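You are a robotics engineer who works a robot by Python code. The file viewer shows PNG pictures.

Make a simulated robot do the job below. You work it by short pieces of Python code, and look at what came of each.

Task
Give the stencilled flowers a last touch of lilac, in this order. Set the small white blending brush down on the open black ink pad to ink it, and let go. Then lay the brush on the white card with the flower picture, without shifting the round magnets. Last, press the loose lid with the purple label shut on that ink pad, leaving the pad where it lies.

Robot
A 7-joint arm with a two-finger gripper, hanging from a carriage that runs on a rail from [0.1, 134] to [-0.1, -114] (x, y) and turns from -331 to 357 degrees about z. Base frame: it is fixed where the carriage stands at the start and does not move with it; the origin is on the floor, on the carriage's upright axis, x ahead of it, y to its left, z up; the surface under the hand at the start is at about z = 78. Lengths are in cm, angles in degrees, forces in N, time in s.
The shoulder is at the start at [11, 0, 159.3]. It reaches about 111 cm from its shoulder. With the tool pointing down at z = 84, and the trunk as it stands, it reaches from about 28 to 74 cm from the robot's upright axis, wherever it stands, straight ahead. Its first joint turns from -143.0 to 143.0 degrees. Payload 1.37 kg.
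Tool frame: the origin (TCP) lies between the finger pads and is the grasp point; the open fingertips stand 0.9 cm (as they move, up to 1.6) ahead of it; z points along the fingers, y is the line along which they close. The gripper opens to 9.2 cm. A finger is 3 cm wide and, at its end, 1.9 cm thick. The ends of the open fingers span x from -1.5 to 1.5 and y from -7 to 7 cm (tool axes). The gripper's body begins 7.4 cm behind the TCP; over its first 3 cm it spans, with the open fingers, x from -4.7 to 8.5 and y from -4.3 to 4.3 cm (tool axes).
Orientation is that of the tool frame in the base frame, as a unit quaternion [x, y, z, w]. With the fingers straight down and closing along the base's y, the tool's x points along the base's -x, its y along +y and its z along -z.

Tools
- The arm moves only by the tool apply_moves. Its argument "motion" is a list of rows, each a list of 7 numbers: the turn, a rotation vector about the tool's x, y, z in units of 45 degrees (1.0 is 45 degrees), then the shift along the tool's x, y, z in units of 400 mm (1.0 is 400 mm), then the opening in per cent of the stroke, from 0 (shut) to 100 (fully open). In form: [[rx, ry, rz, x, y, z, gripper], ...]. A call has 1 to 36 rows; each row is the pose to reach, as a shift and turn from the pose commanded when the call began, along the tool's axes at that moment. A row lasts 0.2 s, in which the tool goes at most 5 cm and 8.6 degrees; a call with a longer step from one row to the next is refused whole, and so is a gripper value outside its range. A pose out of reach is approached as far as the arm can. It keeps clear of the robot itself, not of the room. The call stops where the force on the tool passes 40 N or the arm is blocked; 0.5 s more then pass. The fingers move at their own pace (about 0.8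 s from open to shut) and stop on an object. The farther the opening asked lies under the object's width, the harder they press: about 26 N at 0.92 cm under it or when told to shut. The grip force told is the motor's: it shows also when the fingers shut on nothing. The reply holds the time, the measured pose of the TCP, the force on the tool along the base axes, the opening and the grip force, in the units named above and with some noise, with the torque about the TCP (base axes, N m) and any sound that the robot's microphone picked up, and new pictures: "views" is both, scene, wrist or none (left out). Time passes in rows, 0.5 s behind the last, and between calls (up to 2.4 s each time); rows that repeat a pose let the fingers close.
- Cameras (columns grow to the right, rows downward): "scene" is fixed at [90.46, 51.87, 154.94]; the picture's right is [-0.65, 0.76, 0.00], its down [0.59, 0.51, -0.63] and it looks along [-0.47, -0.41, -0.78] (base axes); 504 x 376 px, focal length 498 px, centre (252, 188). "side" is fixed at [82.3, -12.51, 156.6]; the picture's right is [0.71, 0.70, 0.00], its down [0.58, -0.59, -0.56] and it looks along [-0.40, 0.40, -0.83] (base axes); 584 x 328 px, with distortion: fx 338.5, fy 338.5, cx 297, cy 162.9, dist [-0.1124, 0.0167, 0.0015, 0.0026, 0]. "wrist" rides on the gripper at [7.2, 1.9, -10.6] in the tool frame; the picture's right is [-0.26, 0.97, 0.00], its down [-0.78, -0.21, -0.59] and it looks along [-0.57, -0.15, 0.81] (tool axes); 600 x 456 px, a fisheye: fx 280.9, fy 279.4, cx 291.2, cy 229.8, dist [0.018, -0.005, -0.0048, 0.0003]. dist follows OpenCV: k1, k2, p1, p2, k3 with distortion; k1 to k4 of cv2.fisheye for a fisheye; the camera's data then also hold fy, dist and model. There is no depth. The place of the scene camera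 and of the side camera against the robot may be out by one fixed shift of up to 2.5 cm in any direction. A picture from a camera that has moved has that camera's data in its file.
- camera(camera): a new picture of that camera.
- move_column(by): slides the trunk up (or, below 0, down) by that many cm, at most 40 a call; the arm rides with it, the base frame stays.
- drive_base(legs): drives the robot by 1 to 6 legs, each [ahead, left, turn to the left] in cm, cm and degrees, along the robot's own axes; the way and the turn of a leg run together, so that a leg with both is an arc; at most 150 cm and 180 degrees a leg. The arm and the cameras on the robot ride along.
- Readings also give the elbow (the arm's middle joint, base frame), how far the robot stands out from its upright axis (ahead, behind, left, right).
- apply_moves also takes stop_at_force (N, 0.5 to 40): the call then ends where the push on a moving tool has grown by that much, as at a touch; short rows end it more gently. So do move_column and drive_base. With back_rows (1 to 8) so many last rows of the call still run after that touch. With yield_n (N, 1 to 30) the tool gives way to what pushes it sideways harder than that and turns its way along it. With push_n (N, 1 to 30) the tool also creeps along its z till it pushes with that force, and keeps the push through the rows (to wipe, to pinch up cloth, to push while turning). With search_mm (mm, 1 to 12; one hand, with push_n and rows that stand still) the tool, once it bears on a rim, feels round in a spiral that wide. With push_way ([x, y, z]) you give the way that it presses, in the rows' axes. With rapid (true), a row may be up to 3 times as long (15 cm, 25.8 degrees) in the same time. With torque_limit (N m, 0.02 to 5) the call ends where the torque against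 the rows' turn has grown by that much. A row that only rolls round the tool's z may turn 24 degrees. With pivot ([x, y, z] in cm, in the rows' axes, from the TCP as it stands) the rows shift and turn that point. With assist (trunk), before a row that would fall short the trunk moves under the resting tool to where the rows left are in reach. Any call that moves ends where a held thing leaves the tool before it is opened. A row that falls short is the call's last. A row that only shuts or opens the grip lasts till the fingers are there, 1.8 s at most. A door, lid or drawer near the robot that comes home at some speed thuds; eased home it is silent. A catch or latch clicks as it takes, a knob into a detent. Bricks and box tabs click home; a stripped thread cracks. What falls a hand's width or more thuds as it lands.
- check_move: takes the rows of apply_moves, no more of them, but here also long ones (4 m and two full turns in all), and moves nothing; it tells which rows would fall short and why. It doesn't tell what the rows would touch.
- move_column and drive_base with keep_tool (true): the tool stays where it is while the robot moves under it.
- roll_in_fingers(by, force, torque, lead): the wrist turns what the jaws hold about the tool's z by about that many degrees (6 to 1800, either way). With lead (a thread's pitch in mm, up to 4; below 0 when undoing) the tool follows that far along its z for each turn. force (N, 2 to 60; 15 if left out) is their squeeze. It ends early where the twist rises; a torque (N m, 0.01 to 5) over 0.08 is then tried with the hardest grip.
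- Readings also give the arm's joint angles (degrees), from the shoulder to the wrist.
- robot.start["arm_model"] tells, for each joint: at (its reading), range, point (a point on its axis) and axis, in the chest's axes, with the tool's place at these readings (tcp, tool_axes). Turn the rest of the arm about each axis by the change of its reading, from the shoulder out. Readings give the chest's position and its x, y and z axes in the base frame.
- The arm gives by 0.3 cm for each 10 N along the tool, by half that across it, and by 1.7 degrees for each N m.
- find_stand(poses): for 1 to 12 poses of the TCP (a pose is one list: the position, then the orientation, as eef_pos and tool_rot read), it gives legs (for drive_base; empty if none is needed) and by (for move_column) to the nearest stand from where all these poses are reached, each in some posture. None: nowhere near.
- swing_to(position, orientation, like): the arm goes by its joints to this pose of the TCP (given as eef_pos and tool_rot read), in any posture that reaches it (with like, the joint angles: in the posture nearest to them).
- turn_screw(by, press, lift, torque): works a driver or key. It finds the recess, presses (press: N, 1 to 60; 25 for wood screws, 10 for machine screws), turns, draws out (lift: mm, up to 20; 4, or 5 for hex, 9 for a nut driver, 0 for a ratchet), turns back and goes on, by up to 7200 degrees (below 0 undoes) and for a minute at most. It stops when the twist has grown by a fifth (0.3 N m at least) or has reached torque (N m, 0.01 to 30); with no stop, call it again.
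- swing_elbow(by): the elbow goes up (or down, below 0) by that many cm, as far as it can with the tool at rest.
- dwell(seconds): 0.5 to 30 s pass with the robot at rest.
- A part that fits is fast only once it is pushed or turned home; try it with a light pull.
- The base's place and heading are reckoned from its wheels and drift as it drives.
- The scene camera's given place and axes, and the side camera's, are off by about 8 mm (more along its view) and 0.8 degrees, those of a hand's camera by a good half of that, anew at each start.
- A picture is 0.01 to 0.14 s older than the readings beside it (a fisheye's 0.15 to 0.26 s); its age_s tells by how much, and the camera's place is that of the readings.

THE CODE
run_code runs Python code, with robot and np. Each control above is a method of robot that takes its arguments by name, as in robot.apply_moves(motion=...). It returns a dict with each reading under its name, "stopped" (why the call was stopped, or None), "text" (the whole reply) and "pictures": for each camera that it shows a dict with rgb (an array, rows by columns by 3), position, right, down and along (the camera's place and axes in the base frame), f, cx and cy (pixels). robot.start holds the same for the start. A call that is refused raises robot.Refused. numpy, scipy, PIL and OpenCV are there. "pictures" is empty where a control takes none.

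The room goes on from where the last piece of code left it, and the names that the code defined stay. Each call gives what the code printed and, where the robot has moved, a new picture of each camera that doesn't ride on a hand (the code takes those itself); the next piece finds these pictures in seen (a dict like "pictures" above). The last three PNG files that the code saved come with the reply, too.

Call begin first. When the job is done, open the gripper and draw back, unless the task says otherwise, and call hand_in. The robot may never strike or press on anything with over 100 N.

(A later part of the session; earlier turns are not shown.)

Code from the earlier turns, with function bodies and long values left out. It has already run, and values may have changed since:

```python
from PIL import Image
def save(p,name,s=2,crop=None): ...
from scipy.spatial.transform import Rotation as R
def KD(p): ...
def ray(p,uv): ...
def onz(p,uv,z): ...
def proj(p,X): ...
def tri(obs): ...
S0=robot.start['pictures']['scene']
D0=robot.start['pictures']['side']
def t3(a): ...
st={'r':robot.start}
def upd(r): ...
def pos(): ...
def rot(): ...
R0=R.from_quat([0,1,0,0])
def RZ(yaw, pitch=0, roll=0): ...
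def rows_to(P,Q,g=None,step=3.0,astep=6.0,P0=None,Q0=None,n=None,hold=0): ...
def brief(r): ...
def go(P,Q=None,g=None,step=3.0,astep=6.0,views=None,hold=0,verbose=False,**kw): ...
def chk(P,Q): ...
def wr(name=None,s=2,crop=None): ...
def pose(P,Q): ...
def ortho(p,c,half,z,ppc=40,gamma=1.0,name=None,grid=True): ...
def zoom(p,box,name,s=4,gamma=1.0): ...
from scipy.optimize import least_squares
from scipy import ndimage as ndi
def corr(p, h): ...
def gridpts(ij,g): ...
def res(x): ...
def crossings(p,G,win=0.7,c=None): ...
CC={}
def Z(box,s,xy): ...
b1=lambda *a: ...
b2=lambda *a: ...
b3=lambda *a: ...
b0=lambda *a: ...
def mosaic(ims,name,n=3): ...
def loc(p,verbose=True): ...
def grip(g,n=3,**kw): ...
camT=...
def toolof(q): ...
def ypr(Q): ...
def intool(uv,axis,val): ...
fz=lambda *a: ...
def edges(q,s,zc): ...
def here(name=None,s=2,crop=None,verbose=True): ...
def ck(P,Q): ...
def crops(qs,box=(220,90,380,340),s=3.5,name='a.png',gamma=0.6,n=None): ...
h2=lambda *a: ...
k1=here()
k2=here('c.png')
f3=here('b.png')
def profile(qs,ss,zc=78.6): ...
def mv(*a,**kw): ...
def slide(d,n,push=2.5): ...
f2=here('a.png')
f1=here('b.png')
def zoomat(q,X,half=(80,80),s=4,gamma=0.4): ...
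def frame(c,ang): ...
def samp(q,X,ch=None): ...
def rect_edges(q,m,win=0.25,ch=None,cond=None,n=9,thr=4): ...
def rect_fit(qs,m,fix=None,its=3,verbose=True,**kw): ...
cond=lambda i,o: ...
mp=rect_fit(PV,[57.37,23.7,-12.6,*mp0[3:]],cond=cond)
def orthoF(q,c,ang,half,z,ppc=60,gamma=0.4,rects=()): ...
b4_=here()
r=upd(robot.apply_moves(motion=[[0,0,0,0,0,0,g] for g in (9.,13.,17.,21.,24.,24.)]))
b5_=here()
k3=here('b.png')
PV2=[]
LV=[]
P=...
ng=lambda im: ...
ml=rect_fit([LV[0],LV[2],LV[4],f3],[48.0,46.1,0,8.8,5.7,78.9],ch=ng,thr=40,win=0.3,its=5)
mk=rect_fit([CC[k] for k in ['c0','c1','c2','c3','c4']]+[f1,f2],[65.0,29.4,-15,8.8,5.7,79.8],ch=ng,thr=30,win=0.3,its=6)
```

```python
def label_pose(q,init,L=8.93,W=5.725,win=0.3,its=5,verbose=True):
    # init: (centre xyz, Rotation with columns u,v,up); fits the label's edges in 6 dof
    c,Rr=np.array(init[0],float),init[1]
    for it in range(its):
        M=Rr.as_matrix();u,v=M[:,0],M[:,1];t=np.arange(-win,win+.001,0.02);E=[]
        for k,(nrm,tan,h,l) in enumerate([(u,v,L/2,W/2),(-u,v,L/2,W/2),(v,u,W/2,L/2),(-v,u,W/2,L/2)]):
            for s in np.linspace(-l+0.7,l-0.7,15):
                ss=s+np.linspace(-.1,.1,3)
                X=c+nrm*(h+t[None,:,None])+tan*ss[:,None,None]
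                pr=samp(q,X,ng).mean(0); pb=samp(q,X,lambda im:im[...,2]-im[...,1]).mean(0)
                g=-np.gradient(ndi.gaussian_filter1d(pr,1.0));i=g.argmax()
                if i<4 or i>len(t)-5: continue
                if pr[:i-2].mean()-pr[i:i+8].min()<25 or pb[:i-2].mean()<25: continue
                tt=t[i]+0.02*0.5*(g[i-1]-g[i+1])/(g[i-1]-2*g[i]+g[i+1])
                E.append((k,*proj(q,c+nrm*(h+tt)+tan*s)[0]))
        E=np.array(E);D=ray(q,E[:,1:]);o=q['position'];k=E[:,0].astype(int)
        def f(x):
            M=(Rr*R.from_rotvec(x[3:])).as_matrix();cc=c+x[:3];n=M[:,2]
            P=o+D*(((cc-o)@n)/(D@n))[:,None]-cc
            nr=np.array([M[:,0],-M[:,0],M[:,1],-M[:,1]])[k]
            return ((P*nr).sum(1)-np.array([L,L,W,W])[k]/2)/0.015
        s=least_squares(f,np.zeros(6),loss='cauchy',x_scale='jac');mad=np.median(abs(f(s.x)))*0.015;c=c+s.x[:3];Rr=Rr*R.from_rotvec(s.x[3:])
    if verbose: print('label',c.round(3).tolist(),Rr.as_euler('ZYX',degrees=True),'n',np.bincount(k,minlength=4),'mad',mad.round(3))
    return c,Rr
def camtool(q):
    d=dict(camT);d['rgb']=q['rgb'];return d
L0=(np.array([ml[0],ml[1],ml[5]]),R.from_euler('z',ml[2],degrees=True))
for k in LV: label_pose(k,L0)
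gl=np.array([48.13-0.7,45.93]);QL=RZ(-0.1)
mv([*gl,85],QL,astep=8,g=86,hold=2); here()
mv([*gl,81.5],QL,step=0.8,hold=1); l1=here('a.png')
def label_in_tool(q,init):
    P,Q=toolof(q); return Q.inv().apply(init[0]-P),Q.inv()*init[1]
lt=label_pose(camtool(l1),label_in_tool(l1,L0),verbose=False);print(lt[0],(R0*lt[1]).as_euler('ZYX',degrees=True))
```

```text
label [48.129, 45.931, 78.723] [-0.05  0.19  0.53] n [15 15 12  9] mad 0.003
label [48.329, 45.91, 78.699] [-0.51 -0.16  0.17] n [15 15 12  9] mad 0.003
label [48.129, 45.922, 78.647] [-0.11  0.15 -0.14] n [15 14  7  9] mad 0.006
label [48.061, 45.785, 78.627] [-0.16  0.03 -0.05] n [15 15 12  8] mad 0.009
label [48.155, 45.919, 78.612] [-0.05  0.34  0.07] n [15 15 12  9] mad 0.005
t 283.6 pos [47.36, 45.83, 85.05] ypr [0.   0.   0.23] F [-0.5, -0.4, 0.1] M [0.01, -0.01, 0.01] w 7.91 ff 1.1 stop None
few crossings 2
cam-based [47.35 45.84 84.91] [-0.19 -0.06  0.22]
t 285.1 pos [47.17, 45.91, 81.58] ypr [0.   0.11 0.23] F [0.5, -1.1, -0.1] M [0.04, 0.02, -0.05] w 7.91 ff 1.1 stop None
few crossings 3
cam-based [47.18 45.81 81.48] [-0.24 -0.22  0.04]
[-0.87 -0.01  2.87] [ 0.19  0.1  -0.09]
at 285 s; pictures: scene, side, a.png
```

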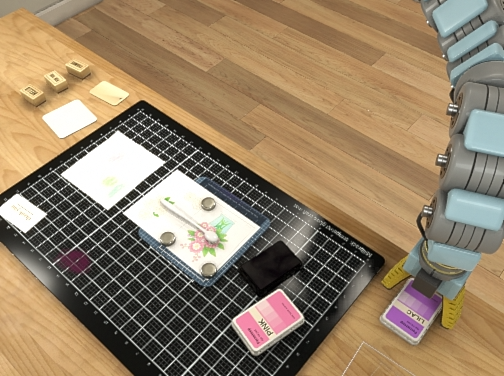

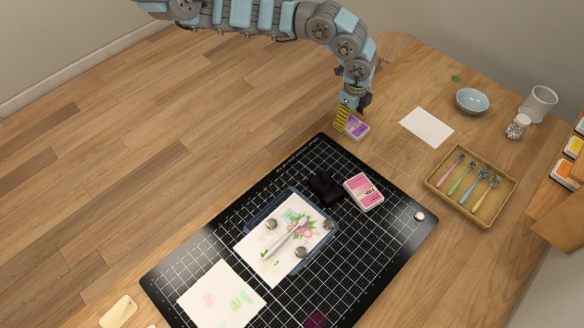

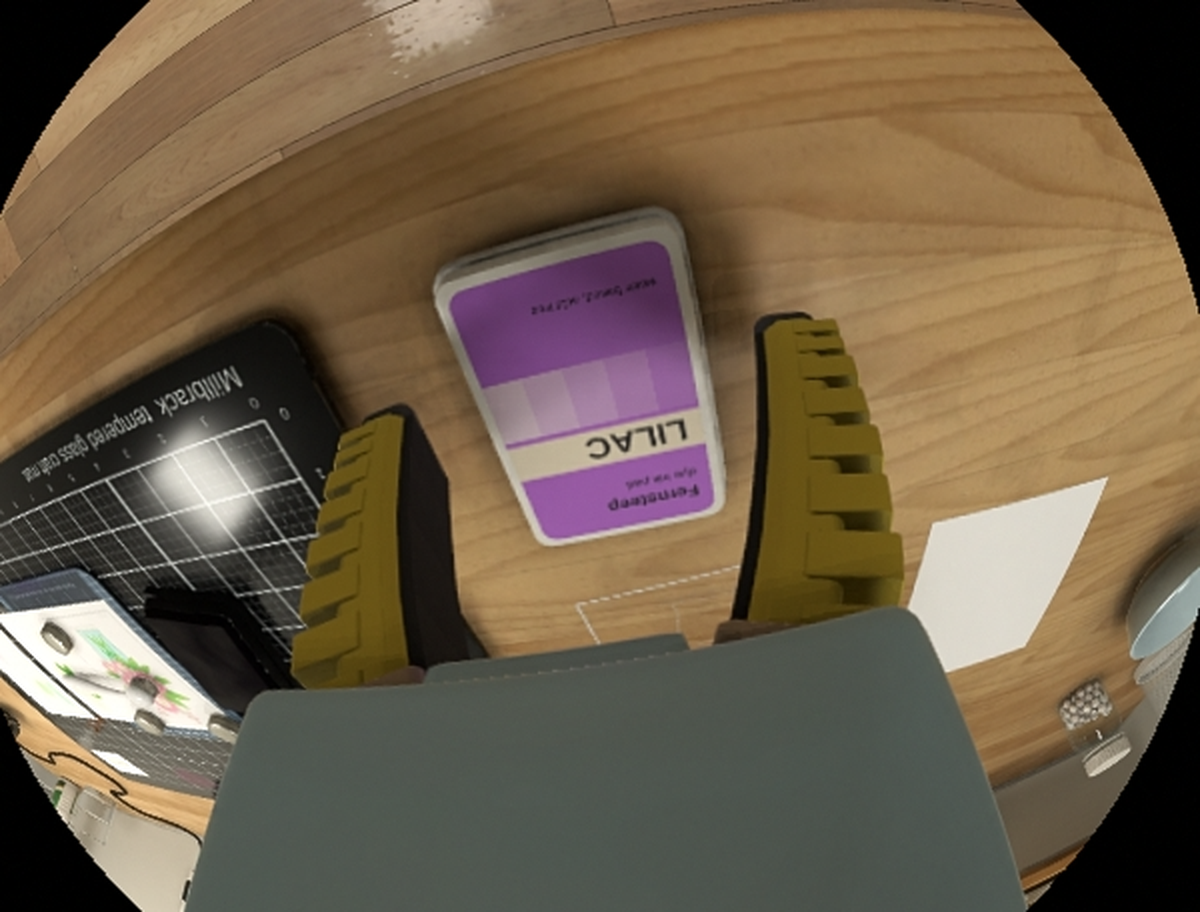

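```python
print(intool([h2(412,412),h2(757,325)],0,1.5))
grip(76,3); l2=here('a.png',3,(170,90,420,300))
```

```text
[[ 1.5  -4.13  0.94]
 [ 1.5   4.43  1.27]]
t 286.0 pos [47.18, 45.91, 81.58] ypr [0.   0.11 0.23] F [0.1, 0.3, -0.1] M [0.0, 0.01, -0.03] w 7.09 ff 1.8 stop None
few crossings 3
cam-based [47.18 45.81 81.49] [-0.25 -0.22  0.04]
at 286 s; pictures: scene, side, a.png
```

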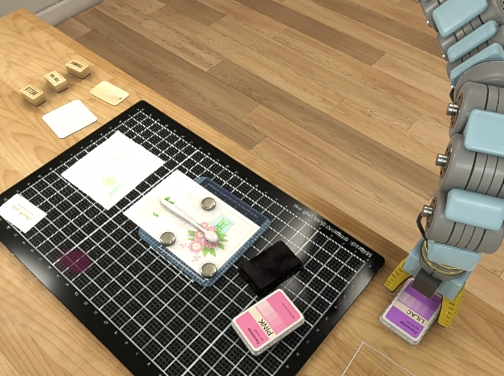

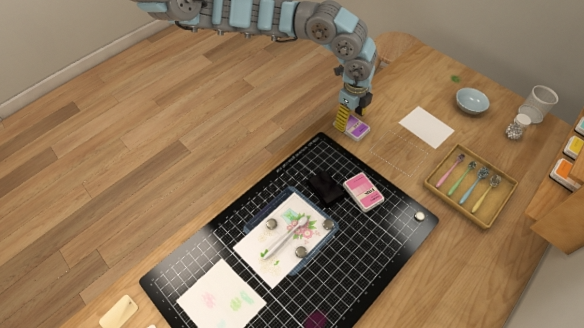

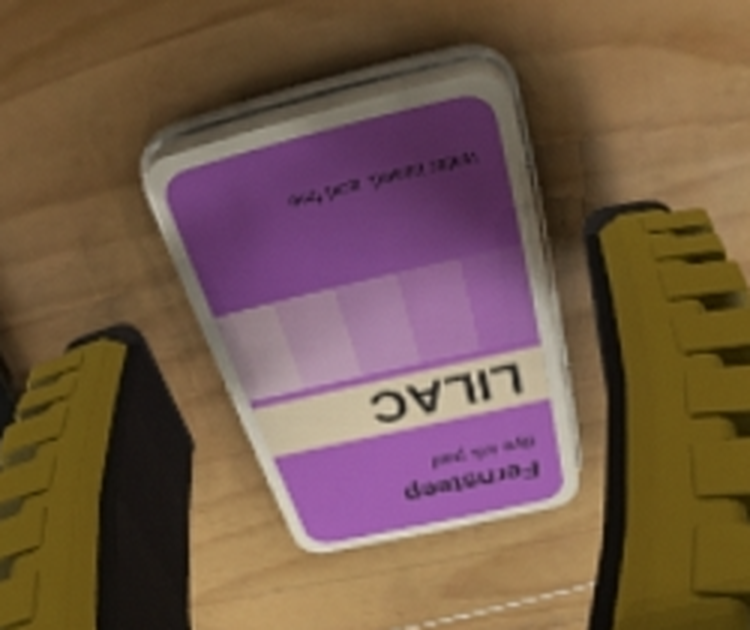

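```python
z3=lambda *a:Z((170,90),3,a)
print(intool([z3(135,335),z3(587,220)],0,1.5),intool([z3(192,445)],0,-1.5))
st['P']=np.array([47.26,45.92,81.53]);st['Q']=RZ(-0.2)
mv([47.33,45.92,80.2],RZ(-0.05),step=0.2,stop_at_force=2.5)
mv([47.33,45.92,78.8],RZ(-0.05),step=0.08,stop_at_force=2.5)
l3=here('a.png',3,(150,90,440,310))
lt=label_pose(camtool(l3),label_in_tool(l3,L0),verbose=False);print(lt[0],(R0*lt[1]).as_euler('ZYX',degrees=True))
```

```text
[[ 1.5  -3.68  1.16]
 [ 1.5   3.85  1.47]] [[-1.5  -4.    2.03]]
t 287.9 pos [47.28, 45.88, 80.18] ypr [0.   0.11 0.11] F [0.0, 0.4, 0.4] M [0.0, 0.03, -0.04] w 7.09 ff 1.9 stop None
t 290.7 pos [47.29, 45.91, 79.39] ypr [0.   0.11 0.11] F [1.1, -0.4, -0.1] M [0.01, 0.01, -0.03] w 7.09 ff 1.7 stop stopped in row 11: the force on the tool changed by as much as was asked; the commanded pose now lies on the row's line, as far along as the tool got
few crossings 3
cam-based [47.37 45.93 79.48] [-0.2  -0.08  0.2 ]
[-0.81  0.02  0.73] [ 0.16  0.18 -0.  ]
at 291 s; pictures: scene, side, a.png
```

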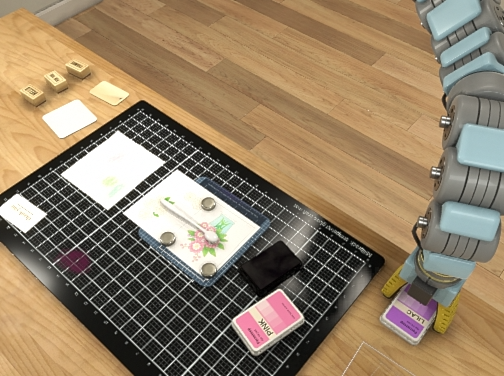

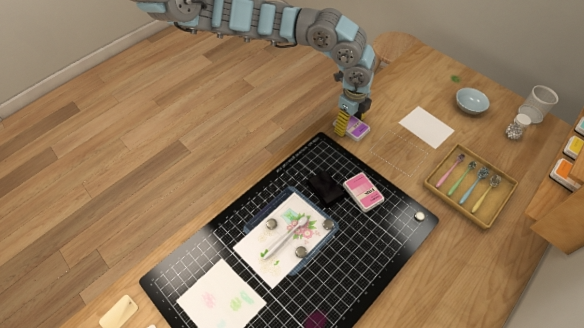

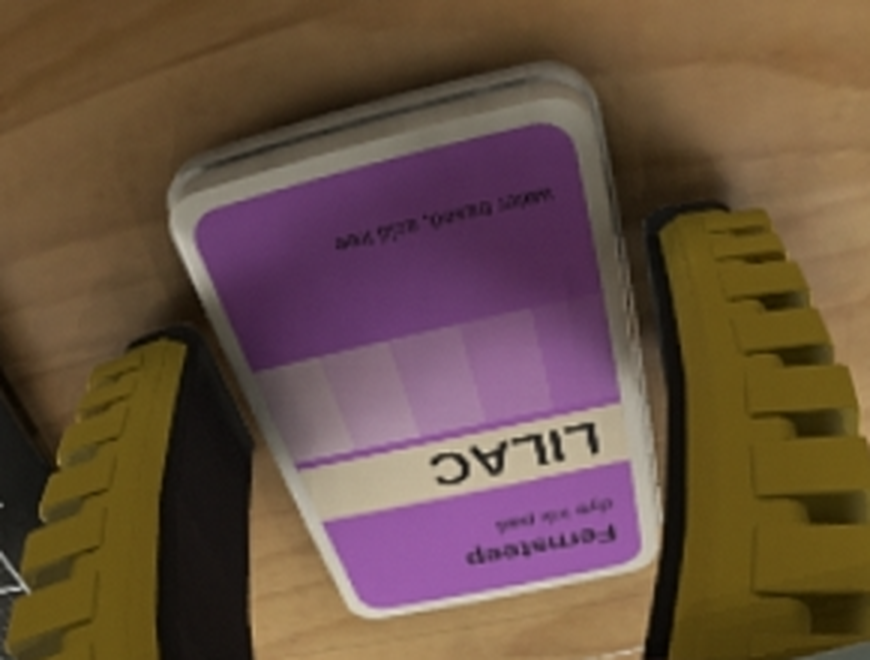

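```python
st['P']=np.array([47.32,45.92,79.39])
try: mv(st['P']+[0,0,0.16],step=0.08)
except RuntimeError as e: print('stop')
r=upd(robot.apply_moves(motion=[[0,0,0,0,0,0,g] for g in (72.,68.,64.,64.,64.)]));brief(r);st['g']=64
if r['stopped']: grip(64,4)
def lid_in_tool(q,init):
    lt=label_pose(camtool(q),init,verbose=False);print('lid in tool',lt[0].round(3).tolist(),(R0*lt[1]).as_euler('ZYX',degrees=True));return lt
l4=here(); lt=lid_in_tool(l4,(lt[0]+[0,0,0.15],lt[1]))
```

```text
t 291.3 pos [47.24, 45.94, 79.56] ypr [0.   0.11 0.23] F [-0.4, -0.2, -0.2] M [0.01, -0.01, -0.01] w 7.09 ff 1.6 stop None
t 292.9 pos [47.24, 45.94, 79.59] ypr [0.   0.11 0.23] F [-0.3, -0.3, 0.9] M [0.0, -0.01, 0.01] w 6.38 ff 11.6 stop None
few crossings 3
cam-based [47.28 45.98 79.63] [-0.15 -0.13  0.22]
lid in tool [-0.833, -0.013, 0.94] [ 0.17  0.13 -0.07]
at 293 s; pictures: scene, side
```

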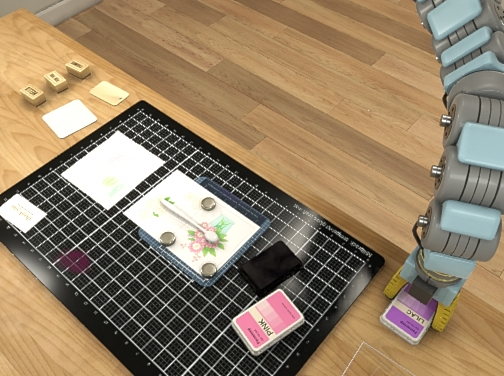

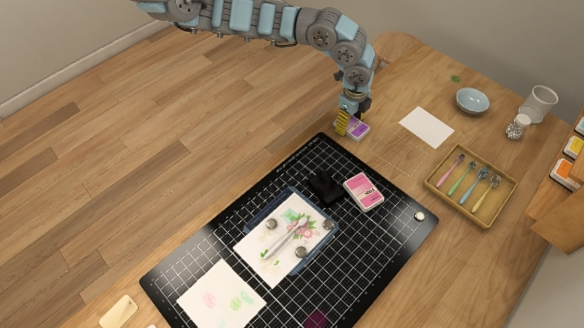

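```python
mv(st['P']+[0,0,1.0],step=0.2,hold=3)
l5=here('a.png',3,(150,90,440,310)); lt=lid_in_tool(l5,lt)
```

```text
t 294.8 pos [47.08, 45.85, 80.56] ypr [0.   0.   0.23] F [0.3, -0.1, 0.4] M [0.0, 0.02, -0.02] w 6.31 ff 11.5 stop None
few crossings 3
cam-based [47.29 45.76 80.56] [-0.22 -0.12  0.06]
lid in tool [-0.832, -0.012, 0.945] [ 0.17  0.13 -0.11]
at 295 s; pictures: scene, side, a.png
```

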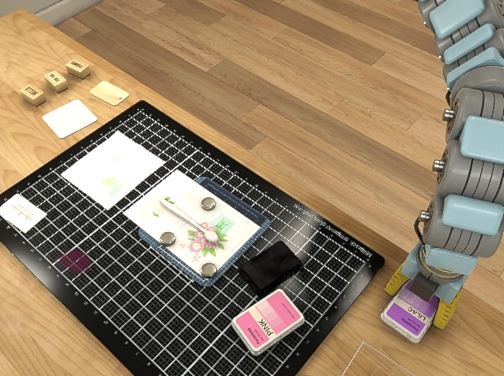

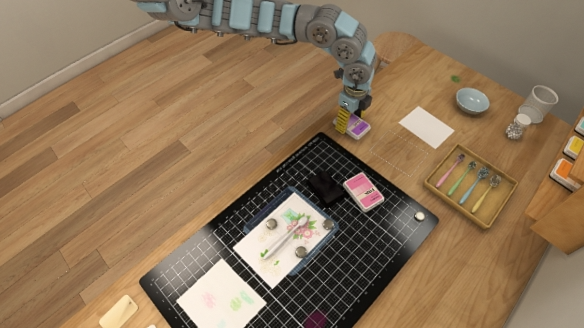

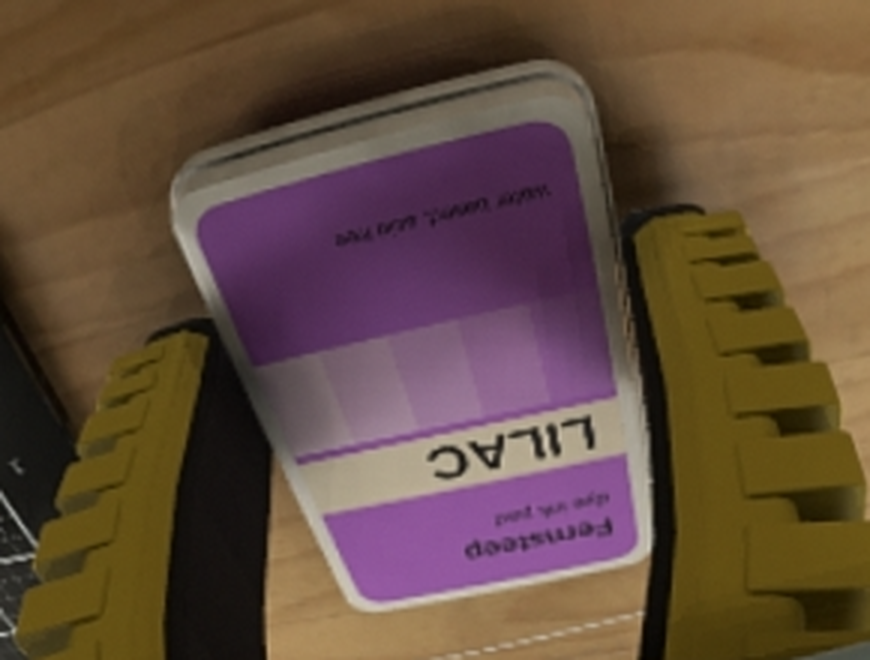

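```python
PADC=np.array([57.357,23.595]);PADA=-12.59
def tool_for(z,c=None,a=None):
    c=PADC if c is None else c; a=PADA if a is None else a
    Q=R.from_euler('z',a,degrees=True)*lt[1].inv(); return np.array([*c,z])-Q.apply(lt[0]),Q
def lid_now(name=None):
    global lt
    q=here(name,verbose=False); lt=label_pose(camtool(q),lt,verbose=False)
    c=st['P']+st['Q'].apply(lt[0]);e=(st['Q']*lt[1]).as_euler('ZYX',degrees=True)
    _,u,v=frame(PADC,PADA);d=c[:2]-PADC
    print('LID du %.3f dv %.3f z %.3f dyaw %.2f pitch %.2f roll %.2f'%(d@u,d@v,c[2],e[0]-PADA,e[1],e[2]),'| in tool',lt[0].round(2),(R0*lt[1]).as_euler('ZYX',degrees=True).round(2))
    return q,c,e
mv([47.32,45.92,85],step=0.8)
mv(*tool_for(84),step=1.5,astep=2,hold=1); lid_now()
mv(*tool_for(81.8),step=0.4,hold=2); q,c,e=lid_now('a.png')
```

```text
t 296.4 pos [47.18, 46.0, 85.11] ypr [0.   0.11 0.11] F [0.9, -0.1, 0.0] M [0.01, 0.0, -0.01] w 6.31 ff 12.0 stop None
t 300.4 pos [56.56, 23.83, 85.07] ypr [-12.52  -0.24  -0.09] F [-0.4, 0.4, -0.3] M [0.04, 0.04, -0.03] w 6.31 ff 11.7 stop None
LID du 0.058 dv -0.031 z 83.994 dyaw -0.05 pitch -0.28 roll -0.22 | in tool [-0.83 -0.01  0.94] [ 0.17  0.14 -0.07]
t 302.1 pos [56.6, 23.92, 82.89] ypr [-12.52   0.14   0.22] F [-0.2, -0.2, -0.2] M [-0.02, 0.03, -0.03] w 6.31 ff 11.2 stop None
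LID du 0.089 dv 0.123 z 81.828 dyaw 0.03 pitch 0.22 roll 0.04 | in tool [-0.83 -0.01  0.95] [ 0.16  0.12 -0.09]
at 302 s; pictures: scene, side, a.png
```

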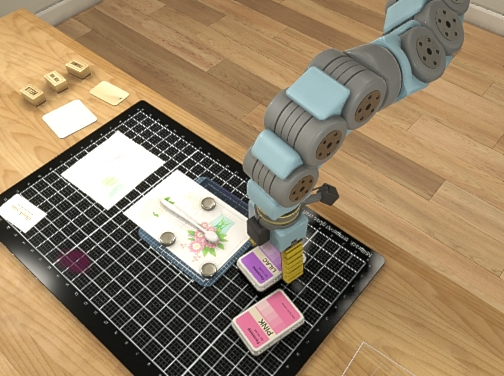

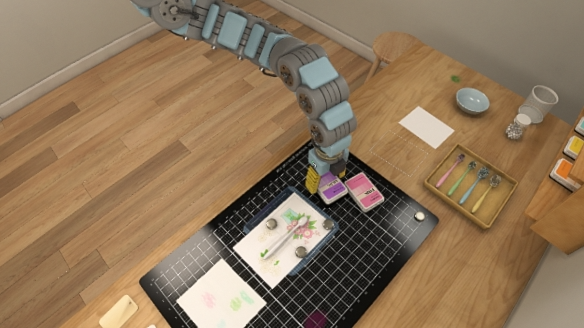

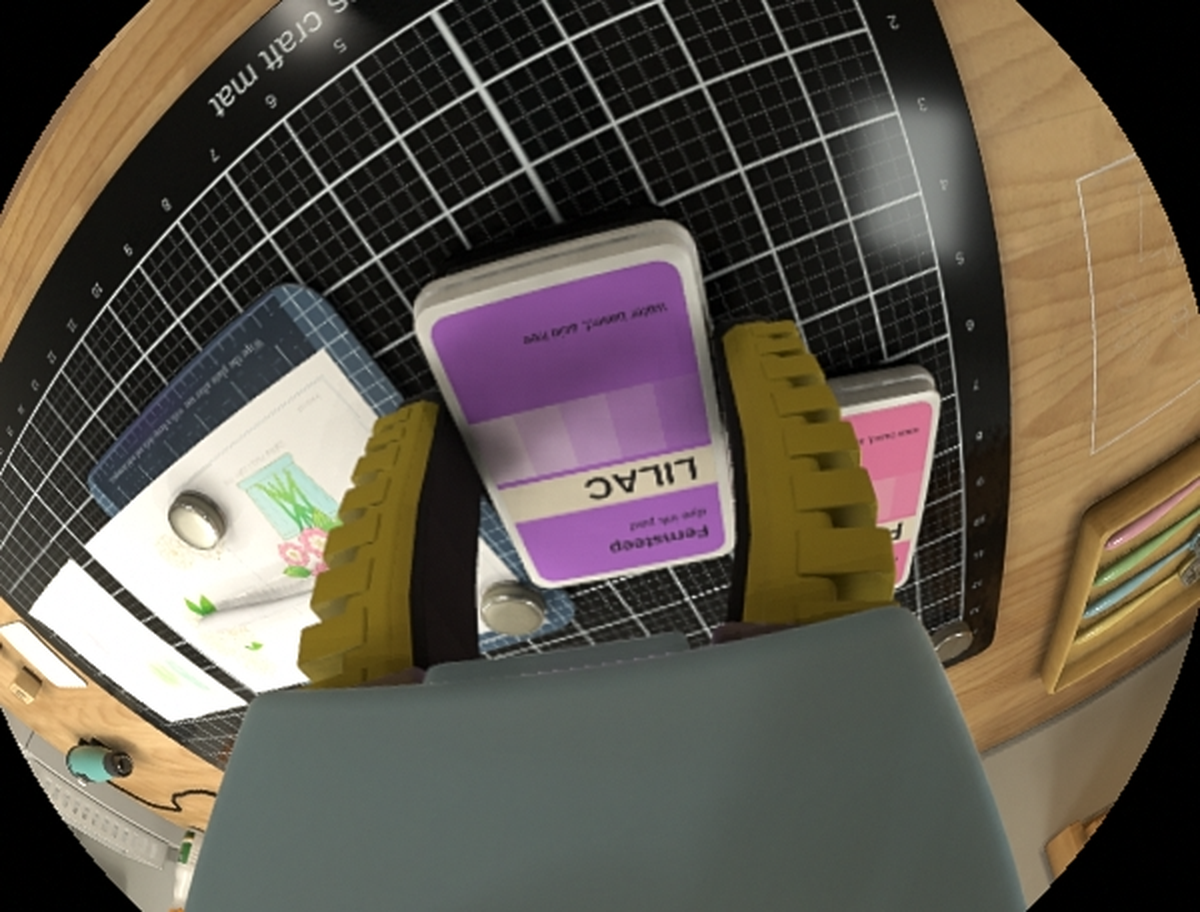

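```python
mv(*tool_for(81.05),step=0.15,hold=2); q,c,e=lid_now()
for i in range(3):
    if np.linalg.norm(c[:2]-PADC)<0.035 and abs(e[0]-PADA)<0.2 and max(abs(e[1:]))<0.3: break
    mv(*tool_for(81.0),step=0.1,hold=2); q,c,e=lid_now()
r=mv(*tool_for(80.45),step=0.06,stop_at_force=2.5); q,c,e=lid_now()
zoom(q,(180,80,400,310),'a.png',4,0.5)
```

```text
t 303.8 pos [56.39, 23.76, 82.2] ypr [-12.52   0.14   0.22] F [-0.3, 0.0, 0.1] M [0.0, -0.03, 0.03] w 6.31 ff 11.6 stop None
LID du -0.023 dv -0.110 z 81.125 dyaw -0.06 pitch 0.17 roll 0.07 | in tool [-0.83 -0.01  0.95] [ 0.16  0.12 -0.13]
t 304.7 pos [56.44, 23.94, 81.93] ypr [-12.4   -0.32   0.27] F [0.6, 0.6, 0.7] M [-0.02, 0.03, 0.0] w 6.31 ff 11.5 stop None
LID du 0.032 dv 0.012 z 80.971 dyaw -0.03 pitch -0.36 roll 0.05 | in tool [-0.83 -0.01  0.94] [ 0.16  0.13 -0.09]
t 305.4 pos [56.43, 23.94, 81.91] ypr [-12.4   -0.14  -0.22] F [0.3, 0.3, -0.1] M [0.02, 0.0, -0.02] w 6.31 ff 11.2 stop None
LID du 0.030 dv 0.009 z 80.913 dyaw -0.05 pitch -0.18 roll -0.31 | in tool [-0.83 -0.01  0.95] [ 0.16  0.13 -0.12]
t 306.1 pos [56.42, 23.86, 82.02] ypr [-12.4    0.37   0.19] F [-0.1, -0.8, -0.3] M [0.0, -0.01, 0.01] w 6.31 ff 11.6 stop None
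LID du -0.064 dv 0.069 z 81.002 dyaw -0.01 pitch 0.24 roll 0.02 | in tool [-0.83 -0.01  0.95] [ 0.16  0.11 -0.13]
t 308.3 pos [56.31, 23.88, 81.61] ypr [-12.4    0.06   0.57] F [0.3, -0.1, -0.2] M [-0.01, 0.01, -0.01] w 6.31 ff 11.7 stop None
LID du -0.079 dv -0.020 z 80.599 dyaw -0.00 pitch -0.02 roll 0.40 | in tool [-0.83 -0.01  0.95] [ 0.16  0.13 -0.11]
at 308 s; pictures: scene, side, a.png
```

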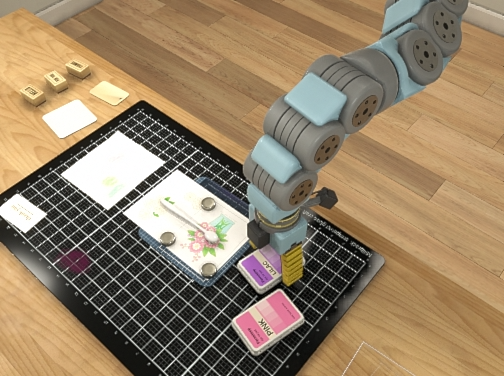

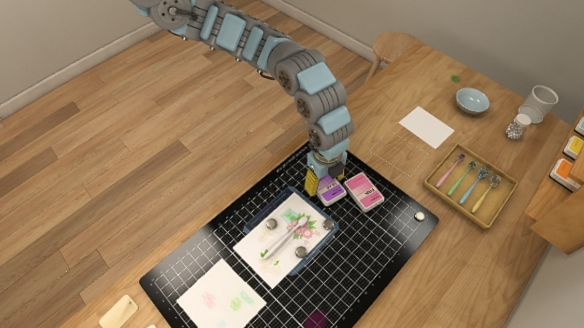

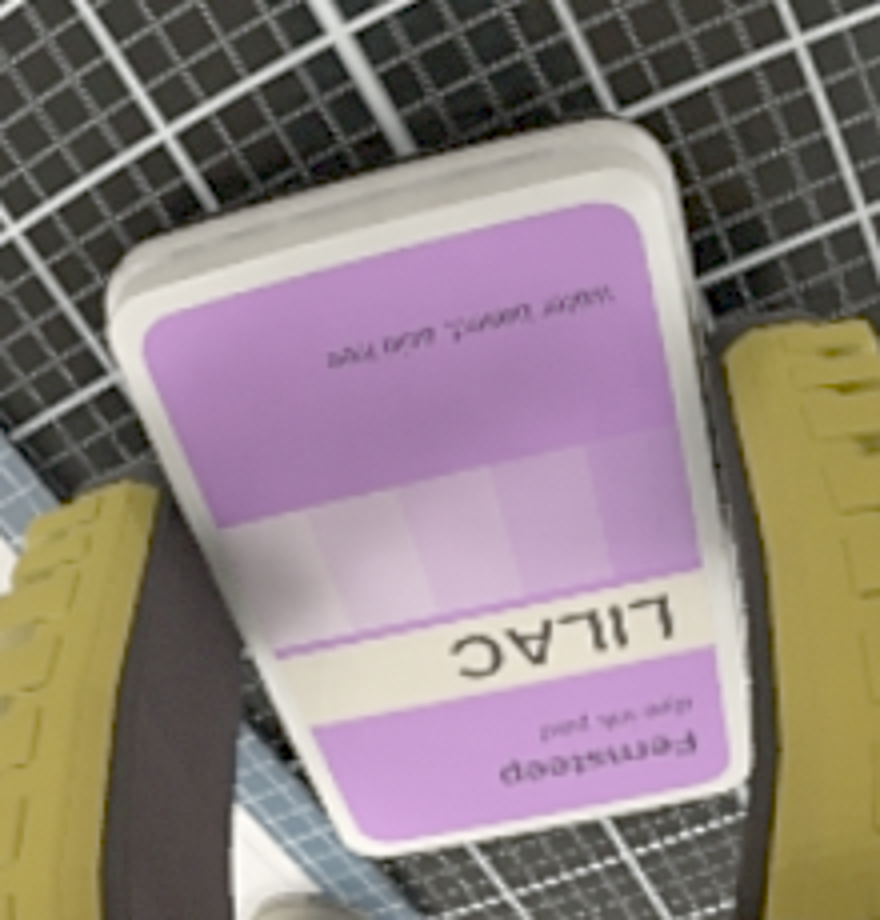

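```python
_,u_,v_=frame(PADC,PADA)
P,Q=tool_for(79.8,c=PADC-0.03*u_); 
Q=R.from_rotvec((Q*st['Q'].inv()).as_rotvec()*0.6)*st['Q']
r=mv(P,Q,step=0.06,stop_at_force=3); print(r['text']); q,c,e=lid_now()
zoom(q,(180,80,400,310),'a.png',4,0.5)
```

```text
t 311.6 pos [56.54, 23.75, 80.93] ypr [-12.4    0.06   0.57] F [0.0, 1.0, -0.1] M [-0.01, -0.02, 0.02] w 6.37 ff 11.9 stop stopped in row 14: the force on the tool changed by as much as was asked; the commanded pose now lies on the row's line, as far along as the tool got
clock: 311.6
eef_pos: [56.54, 23.75, 80.93]
tool_rot: [0.108, 0.994, 0.005, 0.0]
contact_force: [0.0, 1.0, -0.1]
moment: [-0.01, -0.02, 0.02]
width: 6.37
finger_force: 11.9
joint angles: [12.2, 3.7, -25.9, 21.4, -50.7, -32.8, 3.7]
elbow: [34.0, 27.4, 109.11]
joints allow a turn about the tool's z of: [170.0, -210.0]
trunk travel left (down, up): [-37.1, 21.0]
robot x, y, heading: [-0.08, 11.93, -0.1]
stands out: [62.4, 14.0, 22.3, 10.0]
chest position: [0.1, 12.09, 145.38]
chest axes: [[1.0, 0.0, 0.0], [0.0, 1.0, 0.0], [0.0, 0.0, 1.0]]
stopped in row 14: the force on the tool changed by as much as was asked; the commanded pose now lies on the row's line, as far along as the tool got
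LID du 0.064 dv -0.019 z 79.894 dyaw -0.03 pitch -0.06 roll 0.32 | in tool [-0.83 -0.01  0.94] [ 0.16  0.09 -0.15]
at 312 s; pictures: scene, side, a.png
```

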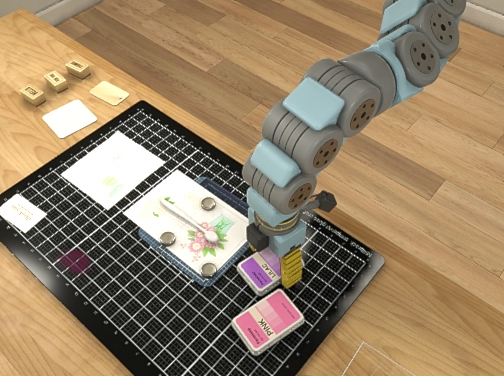

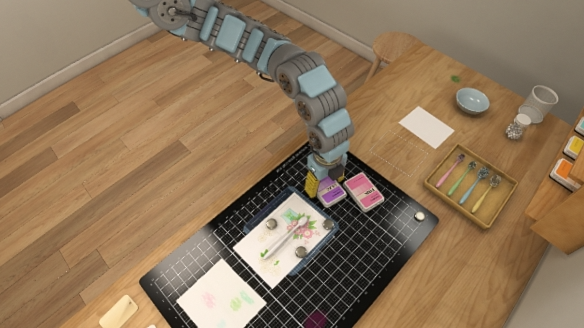

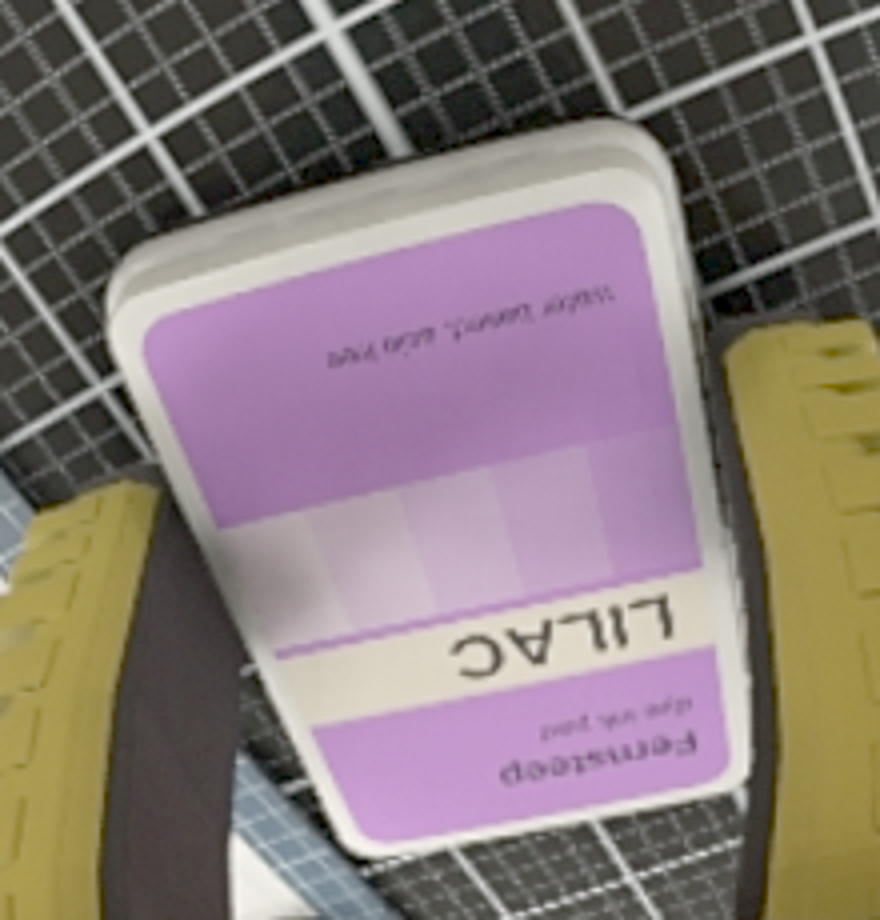

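```python
r=upd(robot.apply_moves(motion=[[0,0,0,0,0,0,64.]]*10,push_n=10));print(r['text']); q,c,e=lid_now()
zoom(q,(180,80,400,310),'a.png',4,0.5)
```

```text
clock: 313.8
eef_pos: [56.67, 23.85, 80.77]
tool_rot: [0.109, 0.994, 0.003, -0.001]
contact_force: [-1.8, -0.1, 10.0]
mean force: [-1.05, -0.26, 8.3]
moment: [0.0, 0.01, -0.01]
width: 6.51
finger_force: 15.0
joint angles: [12.2, 3.8, -25.8, 21.3, -50.7, -32.8, 4.2]
elbow: [34.08, 27.25, 109.07]
joints allow a turn about the tool's z of: [170.0, -210.0]
trunk travel left (down, up): [-37.1, 21.0]
robot x, y, heading: [-0.08, 11.93, -0.1]
stands out: [62.5, 14.0, 22.3, 10.0]
chest position: [0.13, 12.11, 145.38]
chest axes: [[1.0, 0.0, 0.0004], [0.0, 1.0, 0.0002], [-0.0004, -0.0002, 1.0]]
heard: snap
LID du 0.077 dv -0.007 z 79.871 dyaw -0.13 pitch -0.13 roll 0.24 | in tool [-0.83 -0.02  0.82] [ 0.14 -0.08  0.1 ]
at 314 s; pictures: scene, side, a.png
```

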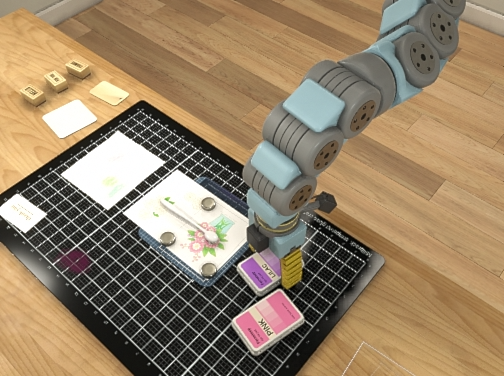

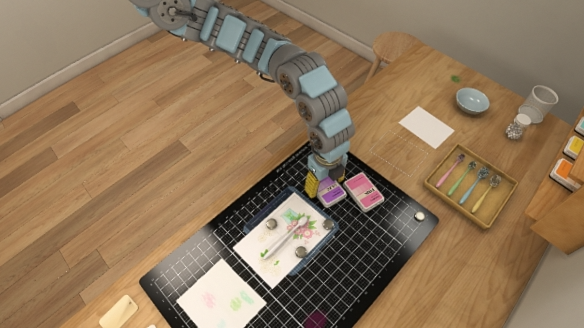

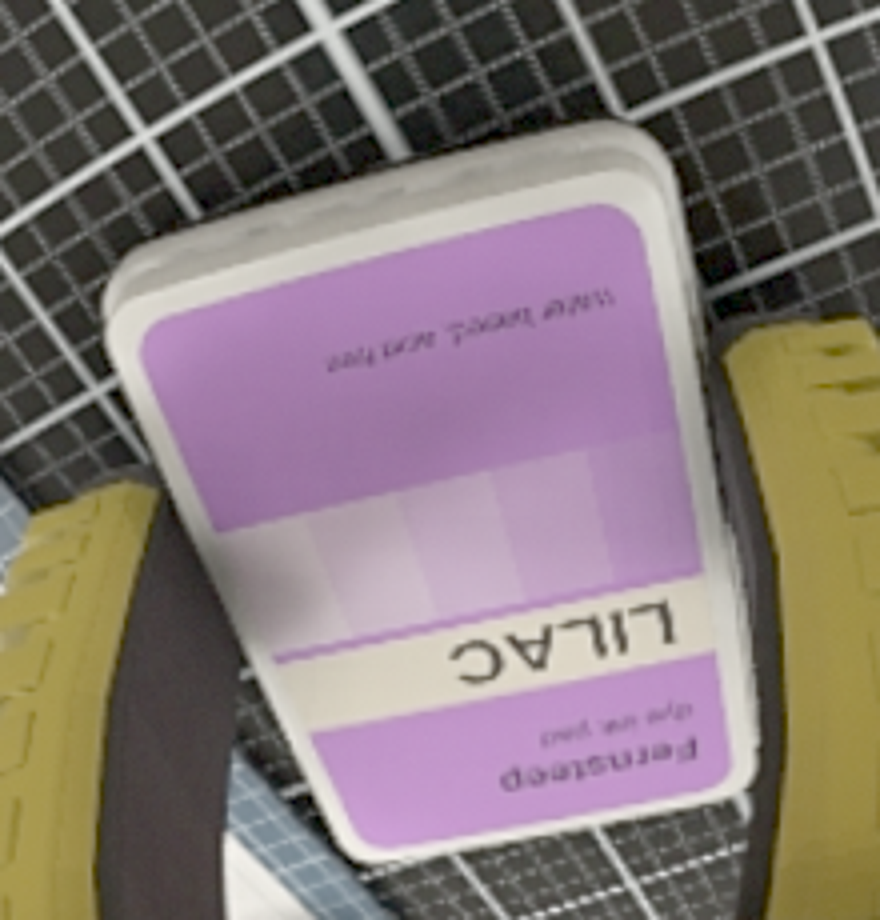

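```python
r=upd(robot.apply_moves(motion=[[0,0,0,0,0,-z/40,64.] for z in (0.08,0.16,0.24,0.3,0.3)]));brief(r)
r=upd(robot.apply_moves(motion=[[0,0,0,0,0,0,g] for g in (69.,74.,79.,79.,79.)]));brief(r);st['g']=79
q=here();P=st['P'].copy()
mv(P+[0,0,2.0],step=0.3)
mv(P+[0,0,6.0],step=1.0,g=100,hold=1)
FV=[]
for P_,y in [([58,24,86.5],-13),([56,21,86],70),([57,27,86],-100)]:
    mv(P_,RZ(y),astep=8,hold=2); FV.append(here())
    label_pose(FV[-1],(np.array([57.43,23.57,79.87]),R.from_euler('z',-12.7,degrees=True)))
mf=rect_fit(FV,[57.43,23.57,-12.7,8.93,5.72,79.87],ch=ng,thr=40,win=0.25)
mosaic([zoomat(k,(58.5,25,79),(125,100),3,0.55)[0] for k in FV[:2]],'a.png',2)
zoomat(FV[2],(58.5,25,79),(150,110),4,0.55)[0].save('b.png')
```

```text
t 314.8 pos [56.66, 23.86, 80.82] ypr [-12.52   0.14   0.22] F [0.5, -0.9, 3.2] M [0.02, 0.0, 0.0] w 6.46 ff 13.2 stop None
t 316.4 pos [56.58, 23.82, 80.64] ypr [-12.63   0.11  -0.01] F [-0.8, -0.7, -0.4] M [0.02, 0.01, 0.04] w 7.28 ff 1.3 stop None
HERE n 24 med 0.09 [56.59 23.78 80.61] [-12.86  -0.07   0.02] was [56.63 23.77 80.69]
t 318.2 pos [56.51, 23.79, 82.76] ypr [-12.63   0.13   0.1 ] F [-0.1, -0.1, -1.1] M [0.07, 0.0, -0.02] w 7.28 ff 1.2 stop None
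t 319.5 pos [56.46, 23.93, 86.7] ypr [-12.63   0.11  -0.01] F [-1.2, 0.6, 0.5] M [0.02, -0.02, -0.03] w 9.15 ff 0.0 stop None
t 320.2 pos [57.91, 24.07, 86.54] ypr [-12.74   0.11  -0.01] F [-0.9, -0.1, 0.9] M [-0.02, 0.0, -0.02] w 9.15 ff 0.0 stop None
HERE n 49 med 0.12 [58.02 23.88 86.61] [-12.92  -0.06  -0.1 ] was [58.  24.  86.5]
label [57.387, 23.577, 79.888] [-12.65  -0.1   -0.2 ] n [15 15 12  9] mad 0.005
t 322.9 pos [55.92, 21.14, 85.98] ypr [70.21 -0.39  0.15] F [-0.3, -0.1, -0.3] M [-0.02, 0.02, 0.04] w 9.15 ff 0.0 stop None
HERE n 32 med 0.11 [55.87 21.04 85.94] [69.93 -0.55  0.07] was [56. 21. 86.]
label [57.379, 23.616, 79.91] [-12.71  -0.19  -0.1 ] n [15 15 12  9] mad 0.005
t 327.8 pos [57.03, 26.98, 86.03] ypr [-99.66  -0.25  -0.06] F [0.0, -0.3, -0.1] M [0.02, 0.01, -0.01] w 9.15 ff 0.0 stop None
HERE n 46 med 0.08 [57.07 27.09 85.99] [-99.73  -0.44  -0.11] was [57. 27. 86.]
label [57.366, 23.559, 79.903] [-12.84   0.44  -0.04] n [15 15 12  9] mad 0.009
[57.367, 23.59, -12.651, 8.908, 5.708, 79.952] n [35, 31, 32] mad 0.005
at 328 s; pictures: scene, side, a.png, b.png
```

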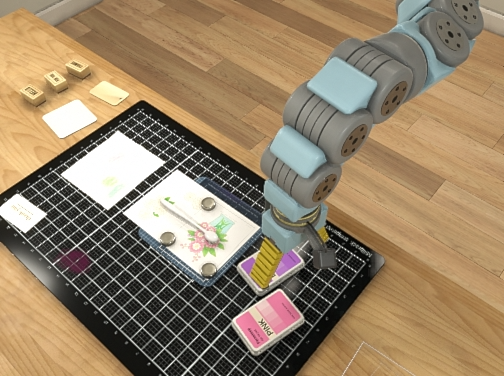

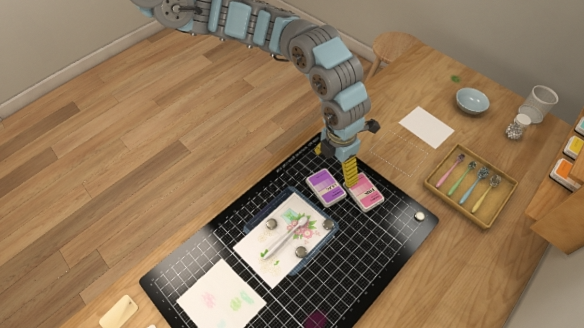

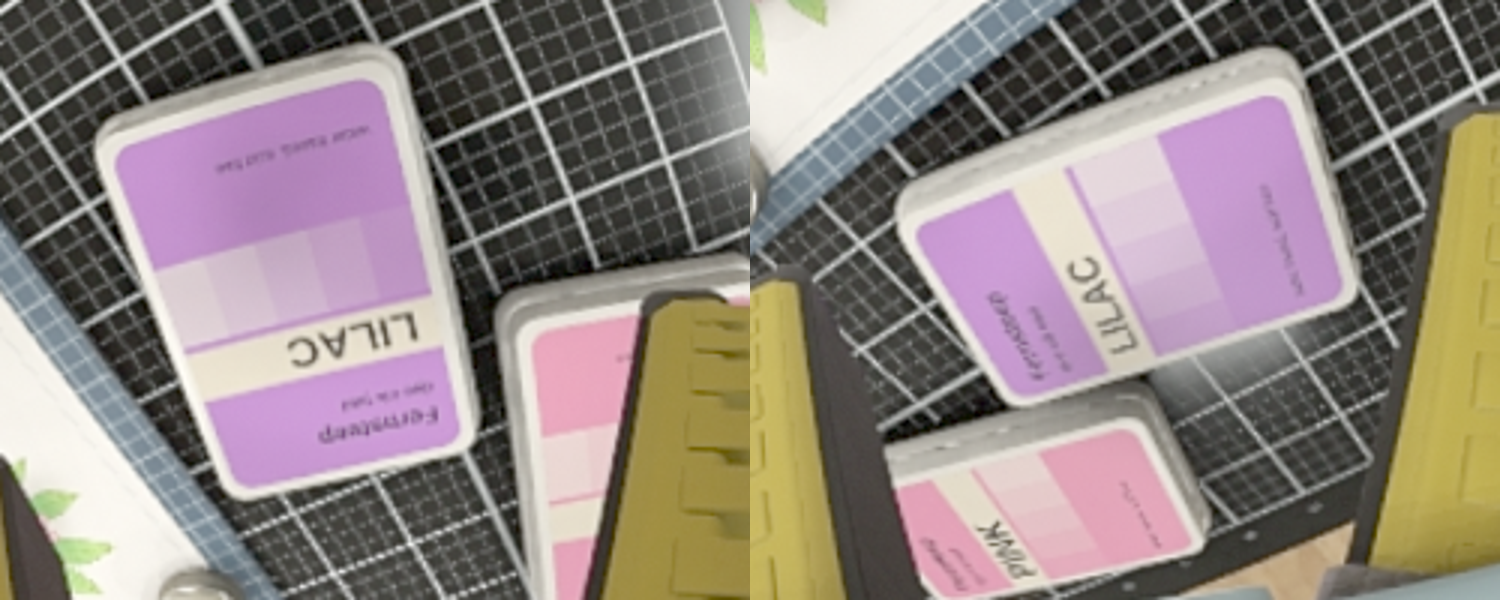

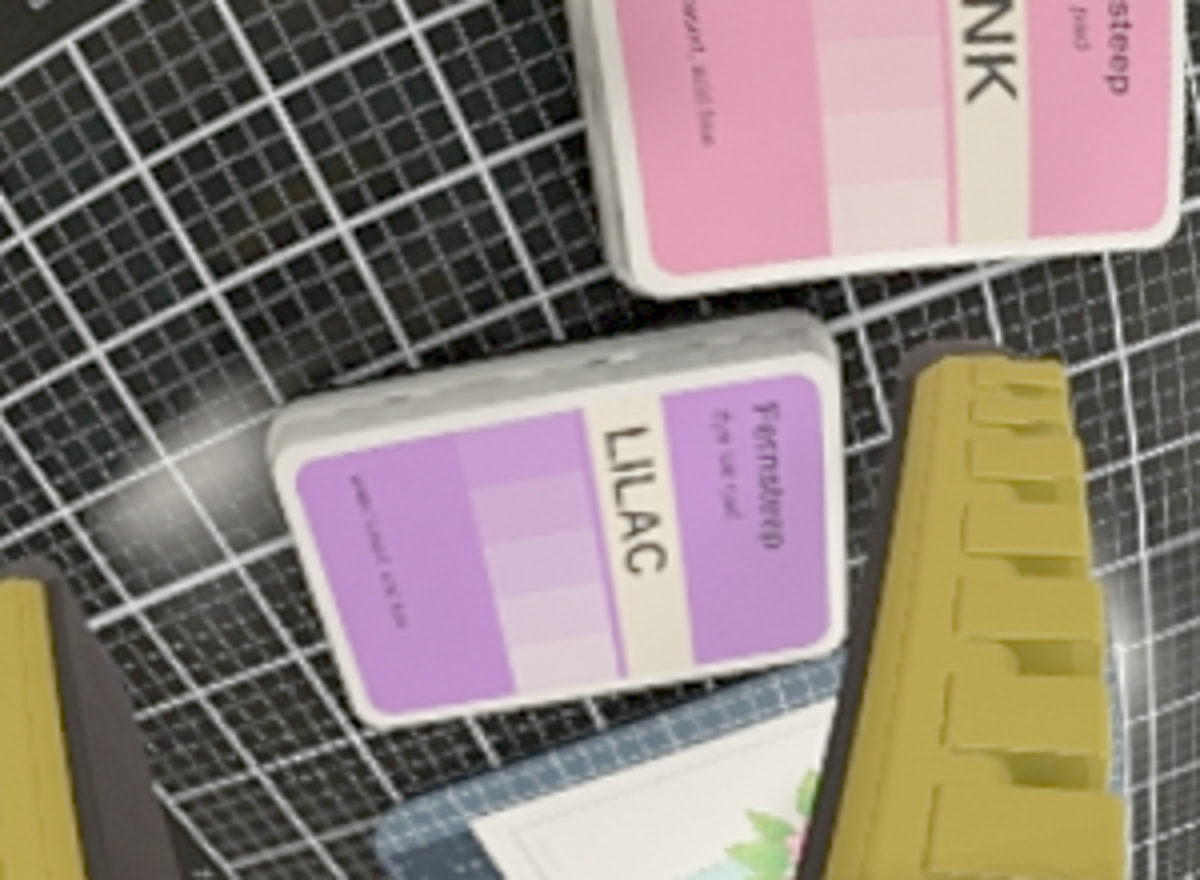

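```python
mv([60,12,89],RZ(-30),astep=8,hold=2); k4=here()
mosaic([ortho(k,(59,8),(10,13),78.4,ppc=32) for k in (k1,k4)],'a.png',2)
mv([56,22,95],RZ(0),astep=8)
ck([49,45,98],RZ(0))
mv([50,44,96],RZ(0),hold=1)
r=upd(robot.dwell(seconds=5)); print(r['text'])
s1=robot.camera(camera='scene')['pictures']['scene'];d1=robot.camera(camera='side')['pictures']['side']
f=lambda p:Image.fromarray(np.array(p['rgb'],np.uint8)).resize((int(p['rgb'].shape[1]*1.6),int(p['rgb'].shape[0]*1.6)),Image.LANCZOS)
mosaic([f(S0),f(s1)],'b.png',2);mosaic([f(D0),f(d1)],'c.png',2)
```

```text
t 330.1 pos [59.82, 12.02, 89.05] ypr [-29.66  -0.02   0.36] F [-0.1, -0.1, 0.4] M [-0.02, -0.02, -0.02] w 9.15 ff 0.0 stop None
HERE n 52 med 0.12 [60.09 11.98 89.06] [-30.05  -0.09   0.3 ] was [60. 12. 89.]
t 331.6 pos [55.81, 22.03, 94.94] ypr [ 0.11  0.   -0.34] F [0.3, -0.3, 0.2] M [0.0, -0.01, 0.01] w 9.15 ff 0.0 stop None
every row is in reach
t 333.8 pos [49.64, 44.06, 95.98] ypr [0.11 0.23 0.  ] F [0.7, 0.1, 0.1] M [0.03, -0.01, 0.0] w 9.15 ff 0.1 stop None
clock: 338.8
eef_pos: [49.65, 44.05, 95.99]
tool_rot: [-0.001, 1.0, 0.0, -0.002]
contact_force: [-0.3, 0.0, 0.2]
mean force: [0.14, 0.09, -0.1]
moment: [-0.03, 0.0, 0.01]
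width: 9.15
finger_force: 0.1
joint angles: [-17.7, 7.8, -32.1, 24.1, -66.9, -38.8, 11.0]
elbow: [27.63, 39.61, 118.61]
trunk travel left (down, up): [-37.1, 21.0]
robot x, y, heading: [-0.08, 11.93, -0.1]
stands out: [55.9, 14.0, 39.1, 10.0]
chest position: [0.02, 11.96, 145.51]
chest axes: [[1.0, 0.0, 0.0], [0.0, 1.0, 0.0], [0.0, 0.0, 1.0]]
at 339 s; pictures: scene, side, a.png, b.png, c.png
```

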